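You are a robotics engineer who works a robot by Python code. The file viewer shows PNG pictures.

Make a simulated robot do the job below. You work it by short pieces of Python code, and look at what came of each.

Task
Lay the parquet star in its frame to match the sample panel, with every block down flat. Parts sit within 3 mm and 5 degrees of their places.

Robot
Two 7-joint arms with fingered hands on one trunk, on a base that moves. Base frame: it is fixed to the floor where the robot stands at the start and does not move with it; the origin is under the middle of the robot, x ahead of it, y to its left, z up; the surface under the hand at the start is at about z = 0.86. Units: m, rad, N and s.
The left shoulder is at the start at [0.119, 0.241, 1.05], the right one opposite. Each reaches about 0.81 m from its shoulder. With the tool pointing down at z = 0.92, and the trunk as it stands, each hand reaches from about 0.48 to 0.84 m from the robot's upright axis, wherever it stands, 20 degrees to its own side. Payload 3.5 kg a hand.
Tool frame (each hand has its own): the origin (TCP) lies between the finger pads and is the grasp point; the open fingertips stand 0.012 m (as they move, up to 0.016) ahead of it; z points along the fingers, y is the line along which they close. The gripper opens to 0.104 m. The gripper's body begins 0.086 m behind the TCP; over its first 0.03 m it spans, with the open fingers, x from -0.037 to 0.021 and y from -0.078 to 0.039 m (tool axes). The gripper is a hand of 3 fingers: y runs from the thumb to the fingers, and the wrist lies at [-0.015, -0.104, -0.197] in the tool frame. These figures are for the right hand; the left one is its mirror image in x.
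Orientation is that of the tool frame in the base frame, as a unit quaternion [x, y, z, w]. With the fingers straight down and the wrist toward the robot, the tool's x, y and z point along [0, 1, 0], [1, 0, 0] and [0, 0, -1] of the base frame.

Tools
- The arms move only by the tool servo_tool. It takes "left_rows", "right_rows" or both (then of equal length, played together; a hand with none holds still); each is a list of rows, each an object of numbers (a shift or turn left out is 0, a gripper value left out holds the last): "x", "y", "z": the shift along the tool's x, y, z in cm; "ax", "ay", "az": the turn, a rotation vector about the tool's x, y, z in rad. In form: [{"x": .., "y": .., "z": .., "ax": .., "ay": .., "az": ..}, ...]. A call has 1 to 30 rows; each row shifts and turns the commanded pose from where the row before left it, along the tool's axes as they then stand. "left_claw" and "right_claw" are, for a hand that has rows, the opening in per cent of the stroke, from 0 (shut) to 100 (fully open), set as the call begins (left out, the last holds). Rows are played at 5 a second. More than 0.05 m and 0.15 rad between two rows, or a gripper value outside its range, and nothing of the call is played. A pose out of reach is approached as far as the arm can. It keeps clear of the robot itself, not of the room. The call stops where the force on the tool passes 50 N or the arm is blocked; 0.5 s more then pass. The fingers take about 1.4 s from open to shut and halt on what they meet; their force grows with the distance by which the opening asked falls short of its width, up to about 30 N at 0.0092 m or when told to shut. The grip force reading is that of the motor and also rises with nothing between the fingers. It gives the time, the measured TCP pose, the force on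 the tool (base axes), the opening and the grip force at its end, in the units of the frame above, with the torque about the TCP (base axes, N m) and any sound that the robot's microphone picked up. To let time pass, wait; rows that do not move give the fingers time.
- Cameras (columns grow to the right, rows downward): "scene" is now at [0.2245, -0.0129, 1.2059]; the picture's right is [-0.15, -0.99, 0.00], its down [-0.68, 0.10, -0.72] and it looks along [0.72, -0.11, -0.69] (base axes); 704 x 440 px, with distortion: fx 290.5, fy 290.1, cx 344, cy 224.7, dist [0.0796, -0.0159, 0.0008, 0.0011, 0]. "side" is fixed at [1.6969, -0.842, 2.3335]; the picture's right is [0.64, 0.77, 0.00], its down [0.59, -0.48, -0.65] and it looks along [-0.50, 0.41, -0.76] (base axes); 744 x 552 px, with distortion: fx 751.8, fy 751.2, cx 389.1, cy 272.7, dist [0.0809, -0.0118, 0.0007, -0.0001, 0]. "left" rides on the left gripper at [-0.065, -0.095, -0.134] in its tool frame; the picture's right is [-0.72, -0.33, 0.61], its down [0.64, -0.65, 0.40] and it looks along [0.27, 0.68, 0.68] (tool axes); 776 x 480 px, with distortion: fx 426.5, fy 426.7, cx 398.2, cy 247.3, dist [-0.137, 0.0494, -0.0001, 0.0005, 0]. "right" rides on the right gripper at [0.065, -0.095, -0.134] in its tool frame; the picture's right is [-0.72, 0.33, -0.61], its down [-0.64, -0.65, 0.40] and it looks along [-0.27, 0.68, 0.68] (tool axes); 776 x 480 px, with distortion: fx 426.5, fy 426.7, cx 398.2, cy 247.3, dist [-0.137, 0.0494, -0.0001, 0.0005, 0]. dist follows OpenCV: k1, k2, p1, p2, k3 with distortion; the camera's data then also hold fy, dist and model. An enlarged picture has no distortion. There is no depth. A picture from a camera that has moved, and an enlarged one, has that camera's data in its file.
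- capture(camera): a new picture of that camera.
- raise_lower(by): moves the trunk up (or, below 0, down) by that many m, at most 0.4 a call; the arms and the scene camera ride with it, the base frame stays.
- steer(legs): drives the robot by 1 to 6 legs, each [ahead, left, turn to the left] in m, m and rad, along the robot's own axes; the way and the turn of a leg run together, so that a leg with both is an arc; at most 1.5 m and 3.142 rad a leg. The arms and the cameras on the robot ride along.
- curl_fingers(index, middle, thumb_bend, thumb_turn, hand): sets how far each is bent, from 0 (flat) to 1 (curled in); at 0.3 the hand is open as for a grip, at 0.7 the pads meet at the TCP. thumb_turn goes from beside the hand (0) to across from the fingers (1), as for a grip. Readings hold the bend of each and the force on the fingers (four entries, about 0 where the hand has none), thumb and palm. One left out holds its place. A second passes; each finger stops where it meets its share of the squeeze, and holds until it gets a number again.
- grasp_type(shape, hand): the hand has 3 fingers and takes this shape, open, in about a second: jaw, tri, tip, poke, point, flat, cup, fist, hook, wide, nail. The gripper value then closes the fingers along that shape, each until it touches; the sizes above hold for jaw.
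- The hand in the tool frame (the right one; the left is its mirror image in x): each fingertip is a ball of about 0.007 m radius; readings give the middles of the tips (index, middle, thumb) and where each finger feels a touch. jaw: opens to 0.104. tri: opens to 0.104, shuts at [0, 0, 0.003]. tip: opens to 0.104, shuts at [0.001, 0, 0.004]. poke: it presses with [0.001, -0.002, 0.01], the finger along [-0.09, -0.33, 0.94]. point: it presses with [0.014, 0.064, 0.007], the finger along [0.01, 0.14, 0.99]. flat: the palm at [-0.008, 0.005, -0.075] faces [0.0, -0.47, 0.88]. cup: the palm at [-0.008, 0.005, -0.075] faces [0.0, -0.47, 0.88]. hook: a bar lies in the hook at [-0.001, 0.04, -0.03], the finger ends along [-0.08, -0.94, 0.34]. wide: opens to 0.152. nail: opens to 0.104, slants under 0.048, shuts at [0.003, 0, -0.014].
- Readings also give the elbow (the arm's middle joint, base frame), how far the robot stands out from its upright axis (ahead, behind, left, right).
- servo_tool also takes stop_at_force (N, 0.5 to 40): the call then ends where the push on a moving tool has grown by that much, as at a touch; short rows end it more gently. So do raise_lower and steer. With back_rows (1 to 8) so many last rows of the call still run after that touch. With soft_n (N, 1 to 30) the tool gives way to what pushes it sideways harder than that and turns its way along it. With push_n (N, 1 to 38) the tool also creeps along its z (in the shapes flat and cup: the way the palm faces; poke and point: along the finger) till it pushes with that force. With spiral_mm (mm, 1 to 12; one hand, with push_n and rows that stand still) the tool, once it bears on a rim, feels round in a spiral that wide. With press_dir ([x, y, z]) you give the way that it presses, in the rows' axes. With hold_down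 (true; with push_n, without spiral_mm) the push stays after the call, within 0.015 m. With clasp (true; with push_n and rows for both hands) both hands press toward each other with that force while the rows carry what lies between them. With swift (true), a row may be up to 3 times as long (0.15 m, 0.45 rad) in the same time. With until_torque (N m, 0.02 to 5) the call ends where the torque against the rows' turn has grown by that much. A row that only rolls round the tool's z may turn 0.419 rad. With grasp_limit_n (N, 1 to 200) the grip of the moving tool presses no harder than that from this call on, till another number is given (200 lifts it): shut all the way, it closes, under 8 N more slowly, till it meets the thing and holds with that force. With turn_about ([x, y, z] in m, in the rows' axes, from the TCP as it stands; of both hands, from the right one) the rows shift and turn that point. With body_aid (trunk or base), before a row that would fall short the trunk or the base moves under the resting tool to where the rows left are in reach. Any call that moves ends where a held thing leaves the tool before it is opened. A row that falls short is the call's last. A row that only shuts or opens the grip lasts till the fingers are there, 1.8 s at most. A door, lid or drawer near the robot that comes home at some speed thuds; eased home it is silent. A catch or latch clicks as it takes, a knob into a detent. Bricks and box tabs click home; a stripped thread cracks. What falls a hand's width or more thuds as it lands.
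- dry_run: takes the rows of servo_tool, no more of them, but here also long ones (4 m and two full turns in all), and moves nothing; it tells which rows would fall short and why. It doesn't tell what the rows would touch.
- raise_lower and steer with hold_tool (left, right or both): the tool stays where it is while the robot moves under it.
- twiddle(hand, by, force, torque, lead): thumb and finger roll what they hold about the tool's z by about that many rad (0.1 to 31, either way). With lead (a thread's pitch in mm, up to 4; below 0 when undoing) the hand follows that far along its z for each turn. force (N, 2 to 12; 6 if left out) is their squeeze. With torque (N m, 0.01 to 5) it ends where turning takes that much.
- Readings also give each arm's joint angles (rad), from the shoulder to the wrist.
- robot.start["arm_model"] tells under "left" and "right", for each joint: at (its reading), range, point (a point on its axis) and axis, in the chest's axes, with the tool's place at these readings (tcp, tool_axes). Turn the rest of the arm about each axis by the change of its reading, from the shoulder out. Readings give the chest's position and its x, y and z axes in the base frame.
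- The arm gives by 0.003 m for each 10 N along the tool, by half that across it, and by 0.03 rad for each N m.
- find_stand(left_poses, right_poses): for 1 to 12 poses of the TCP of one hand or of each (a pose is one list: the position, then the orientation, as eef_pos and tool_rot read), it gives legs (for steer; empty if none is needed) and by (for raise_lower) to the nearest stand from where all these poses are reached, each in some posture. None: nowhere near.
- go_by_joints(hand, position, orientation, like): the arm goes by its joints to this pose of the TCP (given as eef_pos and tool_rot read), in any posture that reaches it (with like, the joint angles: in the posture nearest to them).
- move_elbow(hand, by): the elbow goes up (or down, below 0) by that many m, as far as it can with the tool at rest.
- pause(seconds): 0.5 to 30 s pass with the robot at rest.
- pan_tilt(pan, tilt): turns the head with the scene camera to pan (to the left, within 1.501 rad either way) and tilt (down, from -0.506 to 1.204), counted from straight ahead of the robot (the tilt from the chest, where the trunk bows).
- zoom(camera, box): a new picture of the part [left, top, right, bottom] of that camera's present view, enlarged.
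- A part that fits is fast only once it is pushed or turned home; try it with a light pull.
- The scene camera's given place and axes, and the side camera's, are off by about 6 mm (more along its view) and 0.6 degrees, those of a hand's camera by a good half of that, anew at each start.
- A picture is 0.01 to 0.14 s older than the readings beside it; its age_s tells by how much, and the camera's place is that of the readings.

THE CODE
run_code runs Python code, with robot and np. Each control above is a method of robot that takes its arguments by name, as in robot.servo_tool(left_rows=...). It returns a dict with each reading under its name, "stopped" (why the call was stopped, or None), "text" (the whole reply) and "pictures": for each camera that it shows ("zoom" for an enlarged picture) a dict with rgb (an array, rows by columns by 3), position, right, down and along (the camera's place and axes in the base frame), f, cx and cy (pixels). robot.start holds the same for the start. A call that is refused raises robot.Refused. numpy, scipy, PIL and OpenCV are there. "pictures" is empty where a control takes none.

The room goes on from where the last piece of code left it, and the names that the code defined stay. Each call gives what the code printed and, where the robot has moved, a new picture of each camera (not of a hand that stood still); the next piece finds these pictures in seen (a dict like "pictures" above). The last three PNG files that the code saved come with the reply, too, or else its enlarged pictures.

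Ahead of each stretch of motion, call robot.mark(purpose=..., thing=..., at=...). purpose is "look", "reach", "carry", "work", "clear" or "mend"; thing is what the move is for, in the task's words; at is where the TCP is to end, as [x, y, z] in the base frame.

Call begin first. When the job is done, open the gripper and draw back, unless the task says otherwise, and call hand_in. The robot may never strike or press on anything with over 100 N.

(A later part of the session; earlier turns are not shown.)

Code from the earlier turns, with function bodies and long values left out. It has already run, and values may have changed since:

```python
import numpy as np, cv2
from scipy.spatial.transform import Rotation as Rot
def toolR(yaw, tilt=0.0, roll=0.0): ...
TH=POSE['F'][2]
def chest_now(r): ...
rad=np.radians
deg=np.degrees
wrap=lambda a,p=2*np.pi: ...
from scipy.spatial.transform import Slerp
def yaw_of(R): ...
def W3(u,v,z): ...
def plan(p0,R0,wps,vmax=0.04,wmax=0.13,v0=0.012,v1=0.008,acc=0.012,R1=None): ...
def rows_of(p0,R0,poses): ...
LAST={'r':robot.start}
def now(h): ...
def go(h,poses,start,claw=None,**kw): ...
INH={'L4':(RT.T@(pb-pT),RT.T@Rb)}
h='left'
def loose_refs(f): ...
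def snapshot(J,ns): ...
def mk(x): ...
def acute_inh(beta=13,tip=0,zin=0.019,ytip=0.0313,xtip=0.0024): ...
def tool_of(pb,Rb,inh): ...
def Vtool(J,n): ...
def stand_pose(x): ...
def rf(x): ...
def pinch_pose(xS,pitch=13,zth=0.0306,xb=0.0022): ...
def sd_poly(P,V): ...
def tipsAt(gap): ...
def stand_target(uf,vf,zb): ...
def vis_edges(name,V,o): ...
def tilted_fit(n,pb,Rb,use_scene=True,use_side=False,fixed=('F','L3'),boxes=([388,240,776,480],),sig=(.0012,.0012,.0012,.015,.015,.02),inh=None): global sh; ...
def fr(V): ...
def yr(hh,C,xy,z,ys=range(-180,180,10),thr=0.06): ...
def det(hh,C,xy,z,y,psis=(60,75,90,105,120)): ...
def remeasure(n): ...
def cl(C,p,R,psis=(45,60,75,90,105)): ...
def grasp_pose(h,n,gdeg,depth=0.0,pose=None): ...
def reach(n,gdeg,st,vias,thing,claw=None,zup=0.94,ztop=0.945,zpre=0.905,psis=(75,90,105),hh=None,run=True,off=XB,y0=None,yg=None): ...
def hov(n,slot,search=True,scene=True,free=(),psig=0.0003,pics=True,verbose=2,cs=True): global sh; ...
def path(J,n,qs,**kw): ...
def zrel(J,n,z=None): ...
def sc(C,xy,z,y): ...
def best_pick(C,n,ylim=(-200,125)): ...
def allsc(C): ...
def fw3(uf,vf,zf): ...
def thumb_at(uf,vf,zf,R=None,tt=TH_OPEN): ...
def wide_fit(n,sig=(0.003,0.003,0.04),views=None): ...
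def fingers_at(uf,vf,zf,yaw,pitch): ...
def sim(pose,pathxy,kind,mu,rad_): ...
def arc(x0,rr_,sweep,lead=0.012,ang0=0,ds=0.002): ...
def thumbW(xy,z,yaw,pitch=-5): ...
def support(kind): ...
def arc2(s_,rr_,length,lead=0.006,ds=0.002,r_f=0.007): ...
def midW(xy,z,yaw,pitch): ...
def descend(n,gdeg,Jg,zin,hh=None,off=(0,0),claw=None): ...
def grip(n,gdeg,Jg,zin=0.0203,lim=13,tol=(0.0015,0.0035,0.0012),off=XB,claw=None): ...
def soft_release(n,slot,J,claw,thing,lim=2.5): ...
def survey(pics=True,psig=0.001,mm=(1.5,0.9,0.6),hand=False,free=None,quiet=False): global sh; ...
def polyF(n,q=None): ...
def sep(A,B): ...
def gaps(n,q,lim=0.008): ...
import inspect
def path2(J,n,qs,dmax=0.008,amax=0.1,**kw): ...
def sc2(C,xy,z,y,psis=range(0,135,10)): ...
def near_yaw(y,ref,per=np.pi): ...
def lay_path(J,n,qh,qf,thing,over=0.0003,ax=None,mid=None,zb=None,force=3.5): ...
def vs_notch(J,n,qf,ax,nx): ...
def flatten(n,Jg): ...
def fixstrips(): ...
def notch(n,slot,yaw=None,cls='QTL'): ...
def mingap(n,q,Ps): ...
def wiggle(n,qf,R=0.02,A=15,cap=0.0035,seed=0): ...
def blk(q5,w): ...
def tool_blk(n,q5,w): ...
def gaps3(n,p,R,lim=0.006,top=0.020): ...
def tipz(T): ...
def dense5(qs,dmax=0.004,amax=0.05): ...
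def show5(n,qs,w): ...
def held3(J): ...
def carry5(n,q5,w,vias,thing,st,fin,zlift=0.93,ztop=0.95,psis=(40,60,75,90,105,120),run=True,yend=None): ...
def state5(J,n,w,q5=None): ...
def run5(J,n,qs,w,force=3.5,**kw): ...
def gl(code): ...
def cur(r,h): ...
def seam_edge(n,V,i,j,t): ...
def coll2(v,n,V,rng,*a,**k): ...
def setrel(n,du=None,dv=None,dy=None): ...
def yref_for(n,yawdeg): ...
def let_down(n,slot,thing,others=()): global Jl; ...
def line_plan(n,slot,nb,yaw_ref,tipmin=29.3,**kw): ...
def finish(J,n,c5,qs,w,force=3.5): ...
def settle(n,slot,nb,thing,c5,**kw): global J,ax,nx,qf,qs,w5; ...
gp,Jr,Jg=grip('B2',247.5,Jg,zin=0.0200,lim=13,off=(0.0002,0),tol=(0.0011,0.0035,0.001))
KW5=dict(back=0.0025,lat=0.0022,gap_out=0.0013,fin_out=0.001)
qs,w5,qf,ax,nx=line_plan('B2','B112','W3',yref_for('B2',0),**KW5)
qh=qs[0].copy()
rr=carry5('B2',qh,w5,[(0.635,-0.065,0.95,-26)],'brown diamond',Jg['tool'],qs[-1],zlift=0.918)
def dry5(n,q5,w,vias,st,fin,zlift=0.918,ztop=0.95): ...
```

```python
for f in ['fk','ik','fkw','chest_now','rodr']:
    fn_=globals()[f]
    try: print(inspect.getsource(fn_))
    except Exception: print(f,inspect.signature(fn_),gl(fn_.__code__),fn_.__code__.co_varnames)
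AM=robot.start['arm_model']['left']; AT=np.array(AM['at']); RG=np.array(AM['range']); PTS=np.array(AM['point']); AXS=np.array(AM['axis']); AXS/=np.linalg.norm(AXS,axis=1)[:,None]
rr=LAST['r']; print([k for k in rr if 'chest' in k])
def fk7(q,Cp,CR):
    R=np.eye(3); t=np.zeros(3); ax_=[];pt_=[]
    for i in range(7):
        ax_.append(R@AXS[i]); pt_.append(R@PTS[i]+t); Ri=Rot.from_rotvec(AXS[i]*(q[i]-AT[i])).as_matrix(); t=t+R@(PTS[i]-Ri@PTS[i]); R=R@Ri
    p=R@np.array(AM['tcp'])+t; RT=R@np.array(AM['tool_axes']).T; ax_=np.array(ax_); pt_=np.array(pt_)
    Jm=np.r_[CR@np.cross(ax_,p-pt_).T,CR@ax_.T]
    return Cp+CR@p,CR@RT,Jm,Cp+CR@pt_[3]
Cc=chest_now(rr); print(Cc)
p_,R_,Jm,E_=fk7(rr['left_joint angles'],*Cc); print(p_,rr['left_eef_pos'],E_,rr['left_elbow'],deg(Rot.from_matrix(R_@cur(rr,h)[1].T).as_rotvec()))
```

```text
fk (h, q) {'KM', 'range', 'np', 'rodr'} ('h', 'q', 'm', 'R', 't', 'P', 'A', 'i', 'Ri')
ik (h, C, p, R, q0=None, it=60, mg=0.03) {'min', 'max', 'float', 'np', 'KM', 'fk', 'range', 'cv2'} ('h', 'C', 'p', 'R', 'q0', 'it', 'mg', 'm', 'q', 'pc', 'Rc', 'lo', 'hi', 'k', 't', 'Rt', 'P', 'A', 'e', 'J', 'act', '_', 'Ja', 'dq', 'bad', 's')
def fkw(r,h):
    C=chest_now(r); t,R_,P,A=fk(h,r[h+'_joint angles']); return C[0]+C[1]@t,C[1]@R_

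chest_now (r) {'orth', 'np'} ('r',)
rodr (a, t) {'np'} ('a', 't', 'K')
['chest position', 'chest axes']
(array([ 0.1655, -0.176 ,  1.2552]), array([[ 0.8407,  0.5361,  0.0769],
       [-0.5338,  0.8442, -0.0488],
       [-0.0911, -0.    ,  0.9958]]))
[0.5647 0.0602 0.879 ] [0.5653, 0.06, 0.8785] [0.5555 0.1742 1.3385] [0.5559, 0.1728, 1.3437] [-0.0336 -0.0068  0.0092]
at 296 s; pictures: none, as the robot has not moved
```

```python
def solve7(q,T,it=40):
    q=np.array(q,float)
    for _ in range(it):
        p,R,Jm,E=fk7(q,*Cc); e=np.r_[T[0]-p,Rot.from_matrix(T[1]@R.T).as_rotvec()]
        if np.abs(e).max()<1e-6: break
        dq=Jm.T@np.linalg.solve(Jm@Jm.T+1e-6*np.eye(6),e); q+=dq*min(1,0.3/np.abs(dq).max())
    return q
def mg7(q): return np.minimum(q-RG[:,0],RG[:,1]-q)
def trace(q,T,step=0.08,N=70):
    out=[q]
    for sg in (1,-1):
        x=q.copy(); prev=None; br=[]
        for _ in range(N):
            nv=np.linalg.svd(fk7(x,*Cc)[2])[2][-1]
            nv=nv*(sg*np.sign(nv[np.argmax(np.abs(nv))]) if prev is None else np.sign(nv@prev)); prev=nv; x=solve7(x+step*nv,T,6)
            if mg7(x).min()<-0.05: break
            br.append(x)
        out=out+br if sg==1 else br[::-1]+out
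    return np.array(out)
q7=np.array(rr['left_joint angles']); 
for (u_,v_,z_,y_) in [(0.567,-0.037,0.918,-35),(0.60,-0.05,0.94,-35),(0.635,-0.06,0.95,-35),(0.67,-0.07,0.95,-38),(0.70,-0.08,0.95,-40),(0.74,-0.1,0.95,-40),(0.77,-0.12,0.95,-40)]:
    T_=(W3(u_,v_,z_),toolR(TH+rad(y_))); q7=solve7(q7,T_); tr=trace(q7,T_); ez=np.array([fk7(x,*Cc)[3][2] for x in tr])
    print((u_,v_,y_),'q',q7.round(2),'mg %.2f'%mg7(q7).min(),'n',len(tr))
    for x,e_ in list(zip(tr,ez))[::max(1,len(tr)//7)]: print('      ',x.round(2),'Ez %.3f mg %.2f'%(e_,mg7(x).min()))
```

```text
(0.567, -0.037, -35) q [-0.58  2.29 -0.78  2.5   2.45  0.93 -0.39] mg 0.01 n 30
       [-0.97  2.61 -0.72  2.5   2.37  1.24 -0.  ] Ez 1.357 mg -0.04
       [-0.8   2.46 -0.73  2.5   2.39  1.09 -0.17] Ez 1.375 mg 0.01
       [-0.63  2.32 -0.77  2.5   2.43  0.96 -0.35] Ez 1.383 mg 0.01
       [-0.44  2.2  -0.84  2.5   2.5   0.85 -0.52] Ez 1.382 mg 0.01
       [-0.24  2.11 -0.95  2.5   2.59  0.76 -0.69] Ez 1.376 mg 0.01
       [-0.03  2.05 -1.07  2.5   2.68  0.7  -0.86] Ez 1.367 mg 0.01
       [ 0.18  2.01 -1.22  2.5   2.78  0.66 -1.01] Ez 1.357 mg 0.01
       [ 0.39  1.98 -1.37  2.5   2.88  0.63 -1.17] Ez 1.346 mg -0.01
(0.6, -0.05, -35) q [-0.49  2.39 -0.76  2.46  2.47  0.79 -0.28] mg 0.06 n 21
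       [ 0.08  2.09 -1.    2.46  2.91  0.56 -0.99] Ez 1.382 mg -0.05
       [-0.05  2.14 -0.93  2.46  2.8   0.58 -0.84] Ez 1.391 mg 0.06
       [-0.17  2.19 -0.87  2.46  2.7   0.62 -0.69] Ez 1.400 mg 0.06
       [-0.29  2.26 -0.82  2.46  2.6   0.67 -0.53] Ez 1.408 mg 0.06
       [-0.42  2.33 -0.78  2.46  2.52  0.74 -0.38] Ez 1.413 mg 0.06
       [-0.53  2.42 -0.75  2.46  2.45  0.82 -0.23] Ez 1.415 mg 0.06
       [-0.65  2.53 -0.74  2.46  2.39  0.91 -0.09] Ez 1.412 mg 0.04
(0.635, -0.06, -35) q [-0.46  2.43 -0.71  2.36  2.47  0.65 -0.2 ] mg 0.14 n 17
       [-0.11  2.18 -0.79  2.36  2.88  0.48 -0.82] Ez 1.401 mg -0.02
       [-0.17  2.21 -0.77  2.36  2.8   0.5  -0.7 ] Ez 1.407 mg 0.07
       [-0.23  2.25 -0.75  2.36  2.72  0.52 -0.59] Ez 1.412 mg 0.15
       [-0.3   2.3  -0.73  2.36  2.64  0.55 -0.48] Ez 1.417 mg 0.15
       [-0.36  2.35 -0.72  2.36  2.57  0.58 -0.37] Ez 1.422 mg 0.15
       [-0.43  2.4  -0.71  2.36  2.5   0.63 -0.26] Ez 1.425 mg 0.15
       [-0.49  2.46 -0.7   2.36  2.44  0.68 -0.15] Ez 1.427 mg 0.11
       [-0.56  2.52 -0.71  2.36  2.39  0.74 -0.05] Ez 1.427 mg 0.04
       [-0.63  2.59 -0.71  2.36  2.35  0.8   0.05] Ez 1.425 mg -0.03
(0.67, -0.07, -38) q [-0.45  2.4  -0.64  2.22  2.4   0.51 -0.15] mg 0.17 n 19
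       [-0.17  2.16 -0.68  2.22  2.91  0.35 -0.85] Ez 1.394 mg -0.05
       [-0.21  2.19 -0.67  2.22  2.82  0.36 -0.73] Ez 1.399 mg 0.04
       [-0.26  2.22 -0.66  2.22  2.73  0.38 -0.62] Ez 1.404 mg 0.14
       [-0.3   2.26 -0.65  2.22  2.64  0.4  -0.5 ] Ez 1.409 mg 0.22
       [-0.35  2.3  -0.64  2.22  2.55  0.43 -0.38] Ez 1.413 mg 0.27
       [-0.4   2.34 -0.64  2.22  2.48  0.46 -0.27] Ez 1.418 mg 0.22
       [-0.45  2.4  -0.64  2.22  2.4   0.51 -0.15] Ez 1.421 mg 0.17
       [-0.51  2.45 -0.64  2.22  2.34  0.56 -0.04] Ez 1.424 mg 0.11
       [-0.57  2.52 -0.65  2.22  2.29  0.62  0.06] Ez 1.424 mg 0.05
       [-0.64  2.59 -0.67  2.22  2.25  0.7   0.16] Ez 1.423 mg -0.02
(0.7, -0.08, -40) q [-0.46  2.35 -0.57  2.1   2.35  0.38 -0.11] mg 0.21 n 21
       [-0.26  2.15 -0.57  2.1   2.9   0.25 -0.83] Ez 1.388 mg -0.04
       [-0.3   2.19 -0.56  2.1   2.75  0.27 -0.65] Ez 1.394 mg 0.11
       [-0.35  2.23 -0.56  2.1   2.61  0.29 -0.47] Ez 1.400 mg 0.26
       [-0.4   2.29 -0.56  2.1   2.47  0.33 -0.29] Ez 1.406 mg 0.28
       [-0.46  2.35 -0.57  2.1   2.35  0.38 -0.11] Ez 1.412 mg 0.21
       [-0.53  2.43 -0.58  2.1   2.24  0.46  0.05] Ez 1.417 mg 0.13
       [-0.62  2.53 -0.61  2.1   2.17  0.57  0.21] Ez 1.419 mg 0.03
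(0.74, -0.1, -40) q [-0.53  2.32 -0.42  1.94  2.34  0.25 -0.07] mg 0.25 n 22
       [-0.44  2.18 -0.38  1.94  2.89  0.17 -0.73] Ez 1.382 mg -0.03
       [-0.46  2.21 -0.39  1.94  2.73  0.18 -0.55] Ez 1.386 mg 0.13
       [-0.48  2.24 -0.4   1.94  2.58  0.2  -0.37] Ez 1.390 mg 0.28
       [-0.51  2.28 -0.41  1.94  2.43  0.23 -0.19] Ez 1.394 mg 0.28
       [-0.54  2.34 -0.43  1.94  2.3   0.27 -0.01] Ez 1.399 mg 0.23
       [-0.59  2.41 -0.46  1.94  2.18  0.34  0.16] Ez 1.405 mg 0.16
       [-0.65  2.5  -0.5   1.94  2.1   0.43  0.33] Ez 1.408 mg 0.06
       [-0.73  2.61 -0.55  1.94  2.06  0.55  0.47] Ez 1.408 mg -0.05
(0.77, -0.12, -40) q [-0.61  2.3  -0.29  1.81  2.34  0.15 -0.05] mg 0.27 n 23
       [-0.58  2.22 -0.25  1.81  2.86  0.1  -0.64] Ez 1.374 mg 0.00
       [-0.59  2.24 -0.26  1.81  2.7   0.11 -0.46] Ez 1.377 mg 0.16
       [-0.6   2.26 -0.27  1.81  2.54  0.12 -0.29] Ez 1.379 mg 0.31
       [-0.61  2.29 -0.28  1.81  2.39  0.14 -0.11] Ez 1.382 mg 0.28
       [-0.62  2.32 -0.31  1.81  2.24  0.17  0.07] Ez 1.386 mg 0.24
       [-0.65  2.38 -0.34  1.81  2.11  0.23  0.25] Ez 1.391 mg 0.19
       [-0.69  2.46 -0.39  1.81  2.01  0.31  0.42] Ez 1.396 mg 0.10
       [-0.75  2.57 -0.45  1.81  1.97  0.43  0.57] Ez 1.398 mg -0.01
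at 296 s; pictures: none, as the robot has not moved
```

```python
st=Jg['tool']; q0=np.array(LAST['r']['left_joint angles'])
Tl=(np.r_[st[0][:2],0.918],st[1]); qA=solve7(q0,Tl)
Tm=(W3(0.635,-0.06,0.955),toolR(TH+rad(-33))); qB=solve7(qA,Tm)
hp,hR=tool_blk('B2',qh,w5); Tg=(hp+[0,0,0.03],hR)
qG=solve7([-0.95,1.9,0.3,1.6,2.0,-0.3,-0.1],Tg); tr=trace(qG,Tg,N=60); print(len(tr))
cands=[]
for x in tr[::4]:
    if mg7(x).min()<0.15: continue
    P=[fk7(qB+(x-qB)*t,*Cc) for t in np.linspace(0,1,13)]
    zs=np.array([p[0][2] for p in P]); tl=np.array([deg(np.arccos(-p[1][2,2])) for p in P]); dv=np.array([np.linalg.norm(np.cross(p[0]-Tm[0],Tg[0]-Tm[0]))/np.linalg.norm(Tg[0]-Tm[0]) for p in P])
    print(x.round(2),'Ez %.2f zmin %.3f zmax %.3f tilt %.0f dev %.3f dq %.2f'%(P[-1][3][2],zs.min(),zs.max(),tl.max(),dv.max(),np.abs(x-qB).max())); cands.append(x)
```

```text
1
at 296 s; pictures: none, as the robot has not moved
```

```python
rng=np.random.default_rng(0); sols=[]
for _ in range(300):
    x=solve7(rng.uniform(RG[:,0],RG[:,1]),Tg,60); x=(x+np.pi)%(2*np.pi)-np.pi; p,R,_,E=fk7(x,*Cc)
    if np.linalg.norm(p-Tg[0])<1e-4 and mg7(x).min()>0.1: sols.append(x)
sols.sort(key=lambda x:np.linalg.norm(x-qB)); print(len(sols),qB.round(2))
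def jpath(a,x,m=13):
    P=[fk7(a+(x-a)*t,*Cc) for t in np.linspace(0,1,m)]
    zs=np.array([p[0][2] for p in P]); tl=np.array([deg(np.arccos(-p[1][2,2])) for p in P]); dv=np.array([np.linalg.norm(np.cross(p[0]-P[0][0],P[-1][0]-P[0][0]))/np.linalg.norm(P[-1][0]-P[0][0]) for p in P])
    return P,'Ez %.2f zmin %.3f zmax %.3f tilt %.0f dev %.3f dq %.2f'%(P[-1][3][2],zs.min(),zs.max(),tl.max(),dv.max(),np.abs(x-a).max())
for x in sols[:14]: print(x.round(2),'mg %.2f'%mg7(x).min(),jpath(qB,x)[1])
```

```text
153 [-0.45  2.45 -0.71  2.38  2.51  0.66 -0.19]
[-0.7   2.33 -0.01  1.8   1.23 -0.54  1.76] mg 0.24 Ez 1.38 zmin 0.929 zmax 0.955 tilt 25 dev 0.066 dq 1.95
[-0.7   2.32 -0.    1.8   1.23 -0.55  1.76] mg 0.24 Ez 1.38 zmin 0.929 zmax 0.955 tilt 25 dev 0.067 dq 1.94
[-0.7   2.32 -0.    1.8   1.23 -0.55  1.75] mg 0.25 Ez 1.38 zmin 0.929 zmax 0.955 tilt 25 dev 0.067 dq 1.94
[-0.7   2.22  0.09  1.8   1.21 -0.65  1.69] mg 0.35 Ez 1.36 zmin 0.926 zmax 0.955 tilt 26 dev 0.078 dq 1.88
[-0.71  2.18  0.13  1.8   1.2  -0.69  1.66] mg 0.39 Ez 1.35 zmin 0.924 zmax 0.955 tilt 27 dev 0.083 dq 1.85
[-0.71  2.17  0.14  1.8   1.19 -0.7   1.66] mg 0.39 Ez 1.35 zmin 0.924 zmax 0.955 tilt 27 dev 0.084 dq 1.85
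[-0.71  2.17  0.14  1.8   1.19 -0.7   1.66] mg 0.40 Ez 1.35 zmin 0.924 zmax 0.955 tilt 27 dev 0.085 dq 1.84
[-0.71  2.16  0.15  1.8   1.19 -0.71  1.65] mg 0.41 Ez 1.35 zmin 0.923 zmax 0.955 tilt 27 dev 0.086 dq 1.84
[-0.77  2.04  0.3   1.8   1.15 -0.83  1.58] mg 0.39 Ez 1.33 zmin 0.919 zmax 0.955 tilt 28 dev 0.103 dq 1.77
[-0.8   2.01  0.36  1.8   1.13 -0.87  1.56] mg 0.36 Ez 1.32 zmin 0.918 zmax 0.955 tilt 29 dev 0.109 dq 1.75
[-0.8   2.    0.36  1.8   1.13 -0.87  1.56] mg 0.35 Ez 1.32 zmin 0.918 zmax 0.955 tilt 29 dev 0.110 dq 1.74
[-0.8   2.    0.37  1.8   1.13 -0.87  1.55] mg 0.35 Ez 1.32 zmin 0.917 zmax 0.955 tilt 29 dev 0.110 dq 1.74
[-0.82  1.98  0.4   1.8   1.12 -0.89  1.54] mg 0.33 Ez 1.31 zmin 0.917 zmax 0.955 tilt 29 dev 0.114 dq 1.73
[-0.9   1.92  0.53  1.8   1.1  -0.96  1.5 ] mg 0.25 Ez 1.30 zmin 0.914 zmax 0.955 tilt 30 dev 0.128 dq 1.69
at 296 s; pictures: none, as the robot has not moved
```

```python
import itertools,time
res_=[]
for u_,v_,y_ in itertools.product((0.79,0.82,0.85),(-0.16,-0.12,-0.07),(-60,-48,-35)):
    vias=[(0.635,-0.06,0.95,(-35*2+y_)/3),(u_,v_,0.95,y_)]
    n_,tx=dry5('B2',qh,w5,vias,Jg['tool'],qs[-1]); print((u_,v_,y_),n_,tx[:110])
    if 'every row' in tx: res_.append((n_,vias))
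print(sorted(res_)[:3])
```

```text
(0.79, -0.16, -60) 18 every row is in reach
(0.79, -0.16, -48) 17 left hand would fall short: row 12, 13, 14, 15, 16, 17, 18 (row 12: joint 2, 5 at its end (1 is at the shoulde
(0.79, -0.16, -35) 15 left hand would fall short: row 10, 11, 12, 13, 14, 15, 16 (row 10: joint 2, 5 at its end (1 is at the shoulde
(0.79, -0.12, -60) 18 left hand would fall short: row 14, 15, 16, 17, 18, 19 (row 14: joint 2, 5 at its end (1 is at the shoulder); 
(0.79, -0.12, -48) 17 left hand would fall short: row 13, 14, 15, 16, 17, 18 (row 13: joint 2, 5 at its end (1 is at the shoulder); 
(0.79, -0.12, -35) 15 left hand would fall short: row 11, 12, 13, 14, 15, 16 (row 11: joint 2, 5 at its end (1 is at the shoulder); 
(0.79, -0.07, -60) 18 every row is in reach
(0.79, -0.07, -48) 16 left hand would fall short: row 12, 13, 14, 15, 16, 17 (row 12: joint 2, 5 at its end (1 is at the shoulder); 
(0.79, -0.07, -35) 15 left hand would fall short: row 11, 12, 13, 14, 15, 16 (row 11: joint 2, 5 at its end (1 is at the shoulder); 
(0.82, -0.16, -60) 19 every row is in reach
(0.82, -0.16, -48) 17 left hand would fall short: row 13, 14, 15, 16, 17, 18 (row 13: joint 2, 5 at its end (1 is at the shoulder); 
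(0.82, -0.16, -35) 16 left hand would fall short: row 12, 13, 14, 15, 16, 17 (row 12: joint 2, 5 at its end (1 is at the shoulder); 
(0.82, -0.12, -60) 18 left hand would fall short: row 14, 15, 16, 17, 18, 19 (row 14: joint 2, 5 at its end (1 is at the shoulder); 
(0.82, -0.12, -48) 17 every row is in reach
(0.82, -0.12, -35) 16 left hand would fall short: row 12, 13, 14, 15, 16, 17 (row 12: joint 2, 5 at its end (1 is at the shoulder); 
(0.82, -0.07, -60) 18 every row is in reach
(0.82, -0.07, -48) 17 every row is in reach
(0.82, -0.07, -35) 15 left hand would fall short: row 11, 12, 13, 14, 15, 16 (row 11: joint 2, 5 at its end (1 is at the shoulder); 
(0.85, -0.16, -60) 19 every row is in reach
(0.85, -0.16, -48) 18 every row is in reach
(0.85, -0.16, -35) 16 left hand would fall short: row 12 (row 12: joint 2 at its end (1 is at the shoulder); short by 0.015 m and 0.
(0.85, -0.12, -60) 19 every row is in reach
(0.85, -0.12, -48) 18 every row is in reach
(0.85, -0.12, -35) 16 left hand would fall short: row 12, 13, 14, 15, 16, 17 (row 12: joint 2, 5 at its end (1 is at the shoulder); 
(0.85, -0.07, -60) 19 every row is in reach
(0.85, -0.07, -48) 17 every row is in reach
(0.85, -0.07, -35) 16 left hand would fall short: row 13, 14, 15, 16, 17 (row 13: joint 2, 5 at its end (1 is at the shoulder); shor
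[(17, [(0.635, -0.06, 0.95, -39.333333333333336), (0.82, -0.12, 0.95, -48)]), (17, [(0.635, -0.06, 0.95, -39.333333333333336), (0.82, -0.07, 0.95, -48)]), (17, [(0.635, -0.06, 0.95, -39.333333333333336), (0.85, -0.07, 0.95, -48)])]
at 296 s; pictures: scene, side
```

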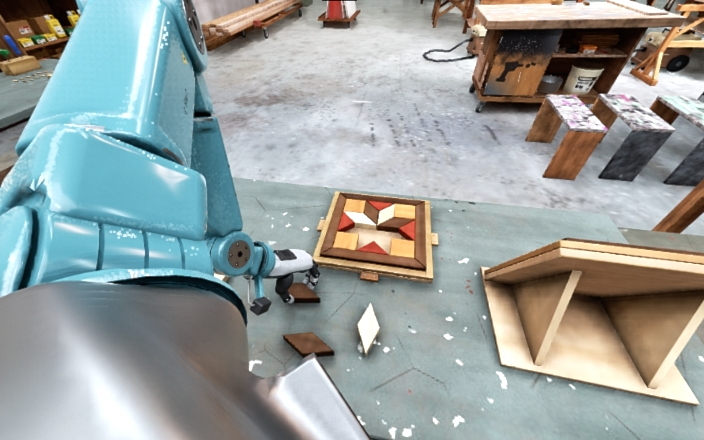

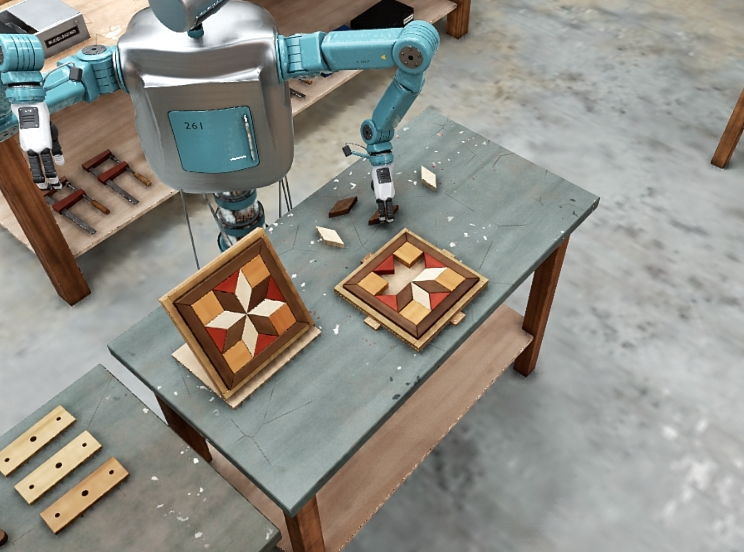

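```python
st=Jg['tool']; y0=yaw_of(st[1]); hp,hR=tool_blk('B2',qh,w5); yS=y0+wrap(yaw_of(hR)-y0)
vias=[(0.635,-0.06,0.95,-41),(0.84,-0.10,0.955,-54)]
wp=[np.r_[st[0][:2],0.918,y0]]+[np.r_[W3(a_,b_,c_),TH+rad(d_)] for a_,b_,c_,d_ in vias]+[np.r_[hp[:2],0.945,yS]]
poses=plan(*st,wp,v0=0.006,v1=0.008,acc=0.010,R1=hR); Tf=tool_blk('B2',qs[-1],w5)
d_=robot.dry_run(left_rows=rows_of(*st,poses+[(hp,hR),Tf]))['text']; print(len(poses),d_[:200])
if 'every row' in d_:
    robot.mark(purpose='carry',thing='brown diamond',at=[float(x) for x in Tf[0]])
    rr=go(h,poses,st); print(rr['left_joint angles']); T1_=now(h)
    if not rr['stopped'] and np.linalg.norm(T1_[0]-poses[-1][0])<0.008:
        rr=go(h,[(T1_[0]+(hp-T1_[0])*t,hR) for t in (0.4,0.8,1.0)],T1_)
        J=hov('B2','B112',verbose=1); c5=state5(J,'B2',w5,qh)
```

```text
17 left hand would fall short: row 14, 15, 16, 17, 18, 19 (row 14: joint 2, 5 at its end (1 is at the shoulder); short by 0.012 m and 0.122 rad; another posture of the arm reaches the last pose; with bod
at 296 s; pictures: scene, side
```

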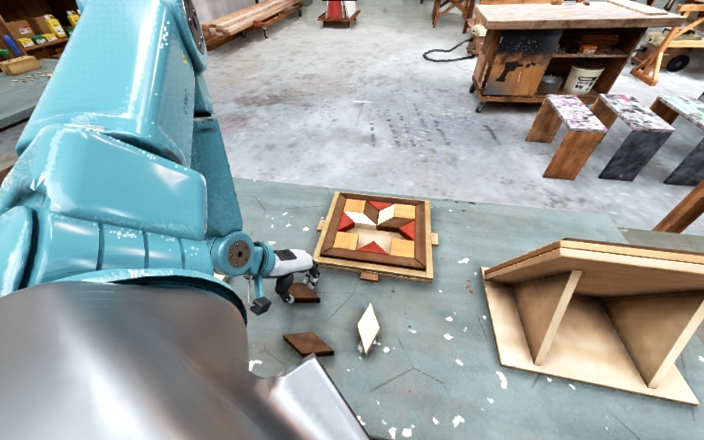

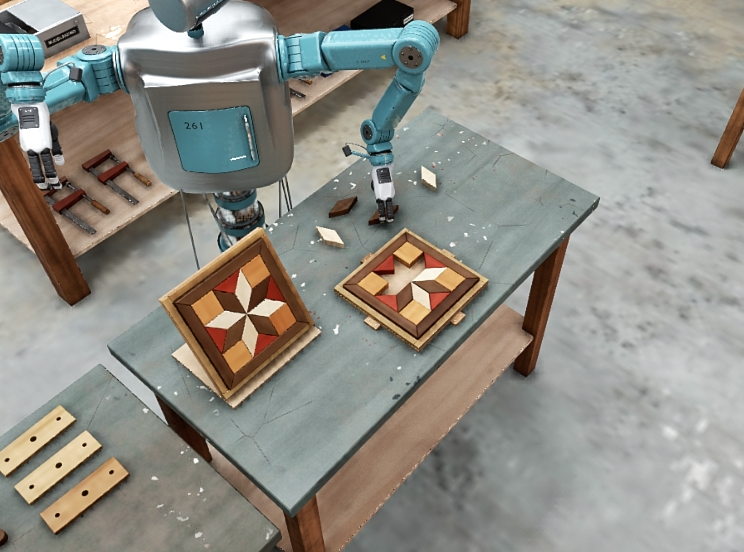

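```python
def lowest(P,n):
    Pb=np.c_[polyF(n,(0,0,0)),np.zeros(4)]@INH[n][1].T+INH[n][0]
    return min((p[0]+Pb@p[1].T)[:,2].min() for p in P)
for zS,zG in ((0.96,0.96),(0.975,0.97)):
  Tg=(np.r_[hp[:2],zG],hR); gs=[solve7(x,Tg) for x in sols[:40:4]]
  for (u_,v_,y_) in [(0.66,-0.07,-33),(0.70,-0.085,-35),(0.74,-0.105,-35)]:
    x0=qB
    for t in (0.25,0.5,0.75,1): x0=solve7(x0,(Tm[0]+(W3(u_,v_,zS)-Tm[0])*t,toolR(TH+rad(y_))))
    print(zS,(u_,v_,y_),x0.round(2),'mg %.2f'%mg7(x0).min())
    for x in gs[:6:2]:
        P,tx=jpath(x0,x); print('     ',x.round(2),tx,'block low %.3f'%lowest(P,'B2'))
```

```text
0.96 (0.66, -0.07, -33) [-0.45  2.46 -0.65  2.3   2.52  0.57 -0.15] mg 0.10
      [-0.67  2.33 -0.02  1.81  1.26 -0.54  1.74] Ez 1.38 zmin 0.939 zmax 0.960 tilt 23 dev 0.062 dq 1.88 block low 0.912
      [-0.74  2.04  0.29  1.81  1.17 -0.84  1.56] Ez 1.33 zmin 0.928 zmax 0.960 tilt 27 dev 0.099 dq 1.71 block low 0.900
      [ 0.74  1.29 -0.75  1.81  0.88 -1.37  1.21] Ez 1.18 zmin 0.932 zmax 0.960 tilt 24 dev 0.040 dq 1.94 block low 0.906
0.96 (0.7, -0.085, -35) [-0.48  2.43 -0.56  2.14  2.48  0.43 -0.1 ] mg 0.13
      [-0.67  2.33 -0.02  1.81  1.26 -0.54  1.74] Ez 1.38 zmin 0.942 zmax 0.960 tilt 21 dev 0.054 dq 1.84 block low 0.916
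      [-0.74  2.04  0.29  1.81  1.17 -0.84  1.56] Ez 1.33 zmin 0.931 zmax 0.960 tilt 24 dev 0.089 dq 1.66 block low 0.903
      [ 0.74  1.29 -0.75  1.81  0.88 -1.37  1.21] Ez 1.18 zmin 0.933 zmax 0.962 tilt 22 dev 0.028 dq 1.79 block low 0.907
0.96 (0.74, -0.105, -35) [-0.54  2.41 -0.44  1.98  2.49  0.3  -0.07] mg 0.16
      [-0.67  2.33 -0.02  1.81  1.26 -0.54  1.74] Ez 1.38 zmin 0.945 zmax 0.960 tilt 19 dev 0.051 dq 1.80 block low 0.919
      [-0.74  2.04  0.29  1.81  1.17 -0.84  1.56] Ez 1.33 zmin 0.933 zmax 0.960 tilt 23 dev 0.083 dq 1.63 block low 0.906
      [ 0.74  1.29 -0.75  1.81  0.88 -1.37  1.21] Ez 1.18 zmin 0.934 zmax 0.967 tilt 22 dev 0.027 dq 1.67 block low 0.908
0.975 (0.66, -0.07, -33) [-0.39  2.49 -0.68  2.32  2.5   0.53 -0.12] mg 0.07
      [-0.63  2.34 -0.04  1.82  1.3  -0.55  1.7 ] Ez 1.39 zmin 0.951 zmax 0.975 tilt 22 dev 0.058 dq 1.83 block low 0.924
      [-0.7   2.03  0.29  1.82  1.19 -0.87  1.54] Ez 1.33 zmin 0.939 zmax 0.975 tilt 26 dev 0.097 dq 1.66 block low 0.911
      [ 0.76  1.3  -0.74  1.82  0.89 -1.39  1.2 ] Ez 1.19 zmin 0.942 zmax 0.975 tilt 24 dev 0.039 dq 1.92 block low 0.916
0.975 (0.7, -0.085, -35) [-0.42  2.45 -0.58  2.16  2.46  0.39 -0.08] mg 0.11
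      [-0.63  2.34 -0.04  1.82  1.3  -0.55  1.7 ] Ez 1.39 zmin 0.955 zmax 0.975 tilt 20 dev 0.050 dq 1.78 block low 0.929
      [-0.7   2.03  0.29  1.82  1.19 -0.87  1.54] Ez 1.33 zmin 0.942 zmax 0.975 tilt 24 dev 0.087 dq 1.62 block low 0.915
      [ 0.76  1.3  -0.74  1.82  0.89 -1.39  1.2 ] Ez 1.19 zmin 0.943 zmax 0.975 tilt 22 dev 0.032 dq 1.78 block low 0.917
0.975 (0.74, -0.105, -35) [-0.48  2.42 -0.46  2.    2.47  0.27 -0.05] mg 0.14
      [-0.63  2.34 -0.04  1.82  1.3  -0.55  1.7 ] Ez 1.39 zmin 0.957 zmax 0.975 tilt 18 dev 0.048 dq 1.75 block low 0.932
      [-0.7   2.03  0.29  1.82  1.19 -0.87  1.54] Ez 1.33 zmin 0.945 zmax 0.975 tilt 22 dev 0.083 dq 1.59 block low 0.918
      [ 0.76  1.3  -0.74  1.82  0.89 -1.39  1.2 ] Ez 1.19 zmin 0.944 zmax 0.979 tilt 21 dev 0.035 dq 1.66 block low 0.918
at 296 s; pictures: none, as the robot has not moved
```

```python
st=Jg['tool']; y0=yaw_of(st[1])
wp=[np.r_[st[0][:2],0.918,y0],np.r_[W3(0.63,-0.058,0.955),y0],np.r_[W3(0.70,-0.085,0.977),TH+rad(-35)]]
poses=plan(*st,wp,v0=0.006,v1=0.014,acc=0.010); d_=robot.dry_run(left_rows=rows_of(*st,poses))['text']; print(len(poses),d_[:200])
if 'every row' in d_:
    robot.mark(purpose='carry',thing='brown diamond',at=[float(x) for x in Tf[0]])
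    rr=go(h,poses,st); x0=np.array(rr['left_joint angles']); print(x0)
    Tg=(np.r_[hp[:2],0.975],hR); xg=solve7([0.76,1.3,-0.74,1.82,0.89,-1.39,1.2],Tg); P,tx=jpath(x0,xg); print(xg.round(2),tx,lowest(P,'B2'))
    if not rr['stopped'] and lowest(P,'B2')>0.908:
        rr=robot.go_by_joints(hand='left',position=[float(x) for x in Tg[0]],orientation=[float(x) for x in Rot.from_matrix(hR).as_quat()],like=[float(x) for x in xg]); LAST['r']=rr
        print(rr['time'],rr['stopped'],rr['left_joint angles'],rr['left_finger forces'],rr['left_eef_pos'],Tg[0])
        T1_=now(h)
        if not rr['stopped'] and np.linalg.norm(T1_[0]-Tg[0])<0.01:
            rr=go(h,[(np.r_[T1_[0][:2]+(hp-T1_[0])[:2]*min(1,t*2),T1_[0][2]+(hp-T1_[0])[2]*t],hR) for t in (0.18,0.45,0.72,0.9,1.0)],T1_)
            J=hov('B2','B112',verbose=1); c5=state5(J,'B2',w5,qh)
```

```text
8 every row is in reach
left fingertips at the last pose, as now bent (base frame): [[0.725, 0.017, 0.972], [0.732, 0.033, 0.972], [0.683, 0.044, 0.973]]
t 297.7 stop None | uvz [ 0.7022 -0.083   0.976 ] yaw -34.82 tilt [-0.28 -0.35] F [-0.3, 0.0, -0.2] gap 0.0342 grip 13.5 elb [0.539 0.038 1.435] psi 13 chest z 1.254
   err uvz mm [ 2.23  1.96 -1.02] deg [-0.43 -0.1   0.18] tips [[-0.0058, 0.0225, 0.003], [0.011, 0.0238, 0.0045], [0.0003, -0.0265, 0.0037]] ff [8.0, 4.4, 0.1, 0.1, 12.5, 0.0]
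[-0.391  2.435 -0.599  2.152  2.442  0.374 -0.075]
[ 0.77  1.3  -0.74  1.82  0.9  -1.4   1.2 ] Ez 1.19 zmin 0.946 zmax 0.977 tilt 22 dev 0.034 dq 1.78 0.9201194331731449
Traceback (most recent call last):
  File "code219", line 9, in <module>
    rr=robot.go_by_joints(hand='left',position=[float(x) for x in Tg[0]],orientation=[float(x) for x in Rot.from_matrix(hR).as_quat()],like=[float(x) for x in xg]); LAST['r']=rr
Refused: it found no way there; nothing moved
at 298 s; pictures: scene, left, side
```

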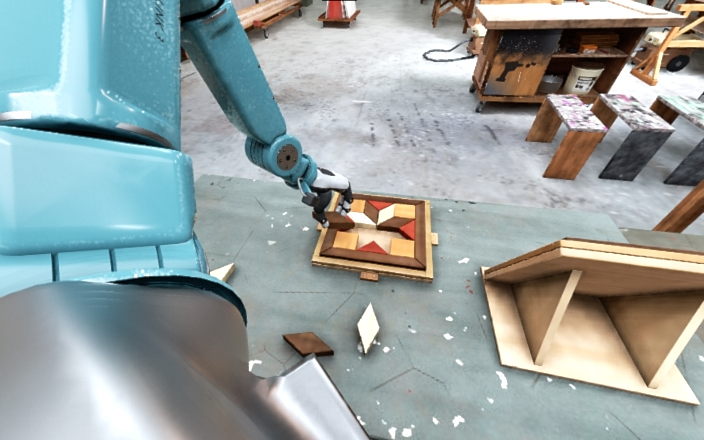

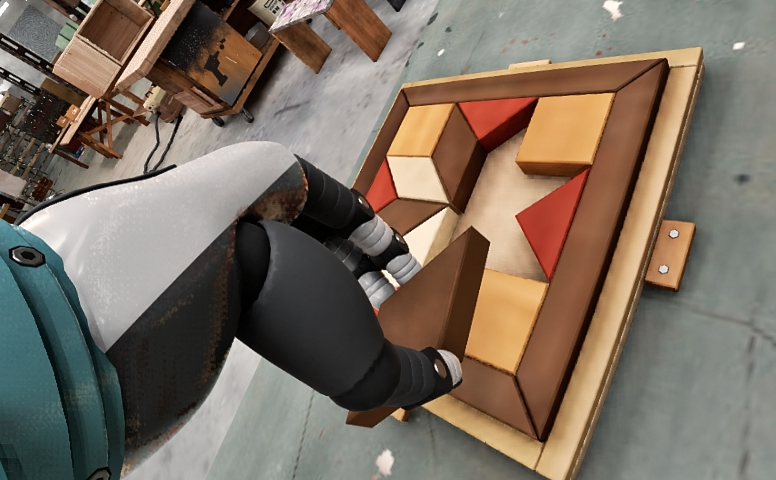

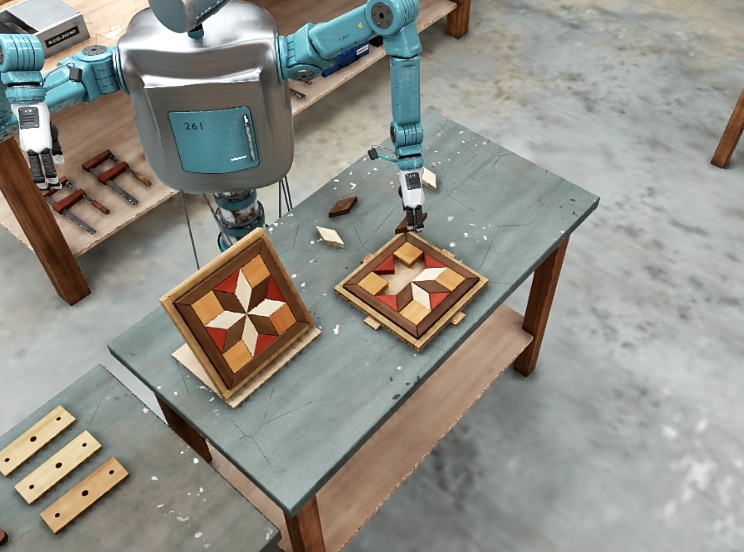

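```python
done=False
for like in ([-0.65,2.25,0.05,1.82,1.27,-0.63,1.65],[-0.7,2.03,0.29,1.82,1.19,-0.87,1.54]):
    xg=solve7(like,Tg); P,tx=jpath(x0,xg); print(xg.round(2),tx,lowest(P,'B2'))
    try:
        rr=robot.go_by_joints(hand='left',position=[float(x) for x in Tg[0]],orientation=[float(x) for x in Rot.from_matrix(hR).as_quat()],like=[float(x) for x in xg]); LAST['r']=rr; done=True
        print(rr['time'],rr['stopped'],rr['left_joint angles'],rr['left_finger forces'],rr['left_eef_pos'],Tg[0]); break
    except robot.Refused as ex_: print('refused',ex_)
```

```text
[-0.61  2.25  0.03  1.82  1.29 -0.65  1.64] Ez 1.38 zmin 0.955 zmax 0.977 tilt 21 dev 0.059 dq 1.71 0.9289923072547904
refused it found no way there; nothing moved
[-0.68  2.03  0.29  1.82  1.2  -0.88  1.52] Ez 1.33 zmin 0.945 zmax 0.977 tilt 23 dev 0.087 dq 1.60 0.9183798351162465
refused it found no way there; nothing moved
at 298 s; pictures: scene, side
```

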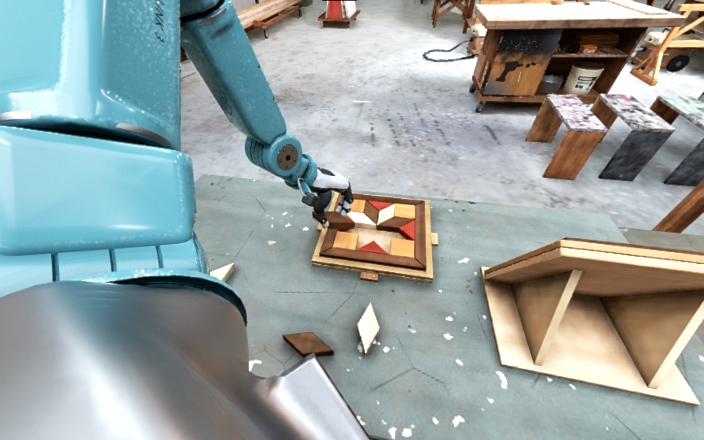

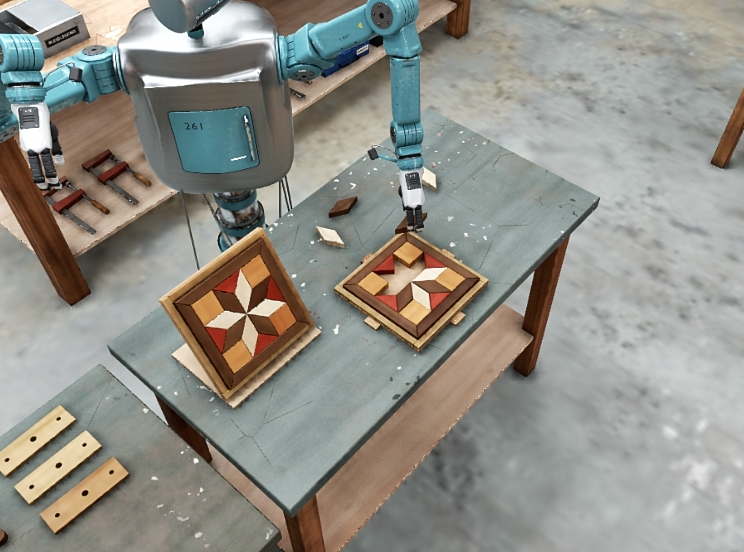

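```python
st=now(h); y0=yaw_of(st[1]); Tf=tool_blk('B2',qs[-1],w5)
def mkposes(u_,v_,z_,y_,pit):
    # first leg: out to the via with pitch; second: turn over the slot
    Tv=(W3(u_,v_,z_),toolR(TH+rad(y_))@Rot.from_rotvec([rad(pit),0,0]).as_matrix()); Te=(np.r_[hp[:2],0.945],hR); out=[]
    for A_,B_ in ((st,Tv),(Tv,Te)):
        ang=Rot.from_matrix(A_[1].T@B_[1]).magnitude(); k_=int(np.ceil(max(np.linalg.norm(B_[0]-A_[0])/0.03,ang/0.125))); sl=Slerp([0,1],Rot.from_matrix([A_[1],B_[1]]))
        out+=[(A_[0]+(B_[0]-A_[0])*(i+1)/k_,sl((i+1)/k_).as_matrix()) for i in range(k_)]
    return out
def okp(P): return 'every row' in robot.dry_run(left_rows=rows_of(*st,P+[(hp,hR),Tf]))['text']
for pit in (9,15):
    for y_ in (-35,-45,-55):
        print(pit,y_,[(u_,v_,len(mkposes(u_,v_,0.96,y_,pit))) for u_ in (0.77,0.80,0.83) for v_ in (-0.13,-0.09) if okp(mkposes(u_,v_,0.96,y_,pit))])
```

```text
9 -35 []
9 -45 [(0.8, -0.13, 11)]
9 -55 [(0.77, -0.09, 12)]
15 -35 [(0.77, -0.13, 8), (0.8, -0.13, 9), (0.8, -0.09, 9), (0.83, -0.13, 10)]
15 -45 [(0.77, -0.13, 10), (0.77, -0.09, 10), (0.8, -0.13, 11), (0.8, -0.09, 11), (0.83, -0.13, 12), (0.83, -0.09, 12)]
15 -55 [(0.77, -0.13, 12), (0.77, -0.09, 12), (0.8, -0.13, 12), (0.8, -0.09, 12), (0.83, -0.13, 13)]
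at 298 s; pictures: scene, side
```

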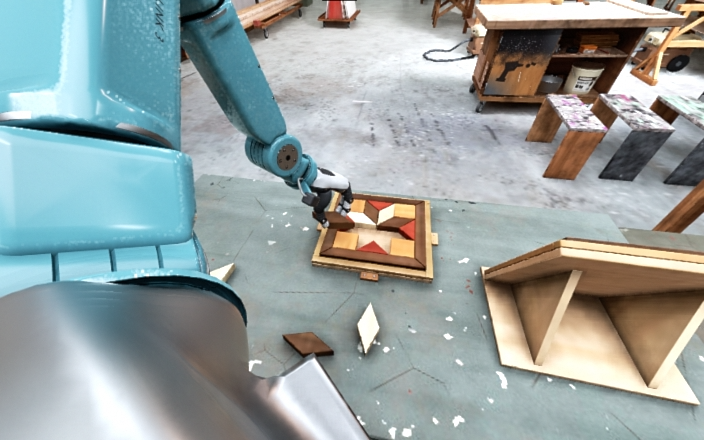

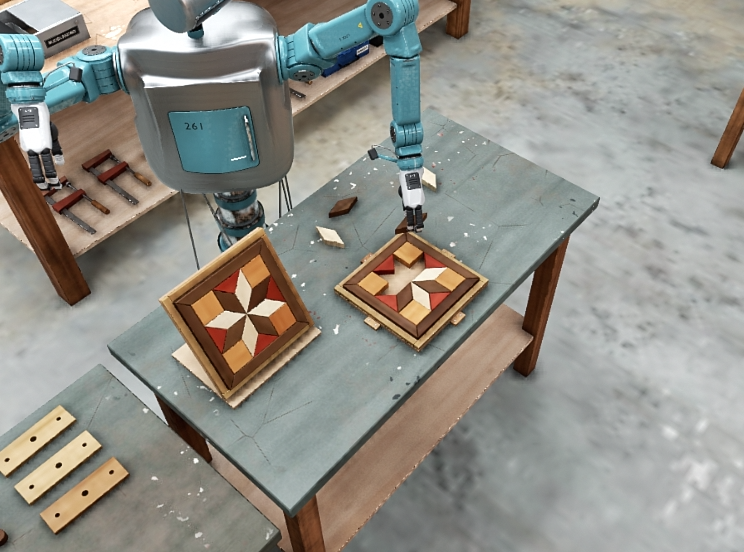

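```python
poses=mkposes(0.785,-0.125,0.96,-42,15); print(len(poses),okp(poses))
if okp(poses):
    robot.mark(purpose='carry',thing='brown diamond',at=[float(x) for x in Tf[0]])
    rr=go(h,poses,st); print(rr['left_joint angles']); T1_=now(h)
    if not rr['stopped'] and np.linalg.norm(T1_[0]-poses[-1][0])<0.008 and Rot.from_matrix(T1_[1].T@hR).magnitude()<0.03:
        rr=go(h,[(np.r_[T1_[0][:2]+(hp-T1_[0])[:2]*min(1,t*2),T1_[0][2]+(hp-T1_[0])[2]*t],hR) for t in (0.4,0.8,1.0)],T1_)
        J=hov('B2','B112',verbose=1); c5=state5(J,'B2',w5,qh)
```

```text
10 True
t 300.5 stop None | uvz [ 0.7659 -0.1346  0.9456] yaw 0.18 tilt [9.38 0.31] F [0.6, 0.5, 0.2] gap 0.0341 grip 13.3 elb [ 0.58  -0.004  1.386] psi 25 chest z 1.2537
   err uvz mm [-1.76 -1.87  0.56] deg [-0.08  0.24 -0.15] tips [[-0.0058, 0.0225, 0.003], [0.011, 0.0238, 0.0045], [0.0003, -0.0265, 0.0037]] ff [8.0, 4.5, 0.0, 0.0, 12.3, 0.1]
[-0.719, 2.398, -0.066, 1.801, 1.215, -0.461, 1.841]
t 301.5 stop None | uvz [ 0.7671 -0.1316  0.9214] yaw 0.24 tilt [8.87 0.48] F [0.2, 0.2, -0.2] gap 0.0341 grip 12.9 elb [0.587 0.006 1.36 ] psi 29 chest z 1.2536
   err uvz mm [-0.57  1.15 -0.89] deg [ 0.17 -0.23 -0.11] tips [[-0.0058, 0.0225, 0.003], [0.011, 0.0238, 0.0045], [0.0003, -0.0265, 0.0037]] ff [7.9, 4.5, 0.0, 0.1, 12.3, 0.1]
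   coarse [-0.9  1.1  0.1] [ 0.1 -0.5  0.8] score 10.8
  cam left [-0.3 -1.  -0.  -1.5  2.8 -0.9];  cam scene [-0.2  0.8  0.5  0.8 -0.7  0.7];  cam side [-0.1  0.  -0.1 -0.   0.  -0.1];
   F {'side': (143, 0.09), 'left': (13, 0.13), 'scene': (18, 0.12)}
   B2 {'side': (22, 0.12), 'left': (34, 0.09), 'scene': (34, 0.16)}
   in-hand change [ 1.14 -1.18  0.05] [ 0.12 -0.   -0.67]
   held vs slot: du,dv mm [-3.77 -0.45] dyaw -0.43 bottom over floor mm [32.5 33.  27.1 26.7] tilt [9.07 0.47] inh [ 4.8  0.3 19.7]
   tool uvz [ 0.7675 -0.1322  0.9216] yaw 0.26
   xc [ 0.1 -0.8 -0.2 -0.2  0.7 -0.5] reading [ 0.7671 -0.1316  0.9214]
   held [-23.6  47.3  29.8] yaw 112.07 alpha 9.11 side tilt -0.47 gaps3 {} tips [42.8 41.2 49.8]
   vs plan: uphill 0.24 side -0.61 z -0.93 yaw -0.43
at 301 s; pictures: scene, left, side, o1.png
```

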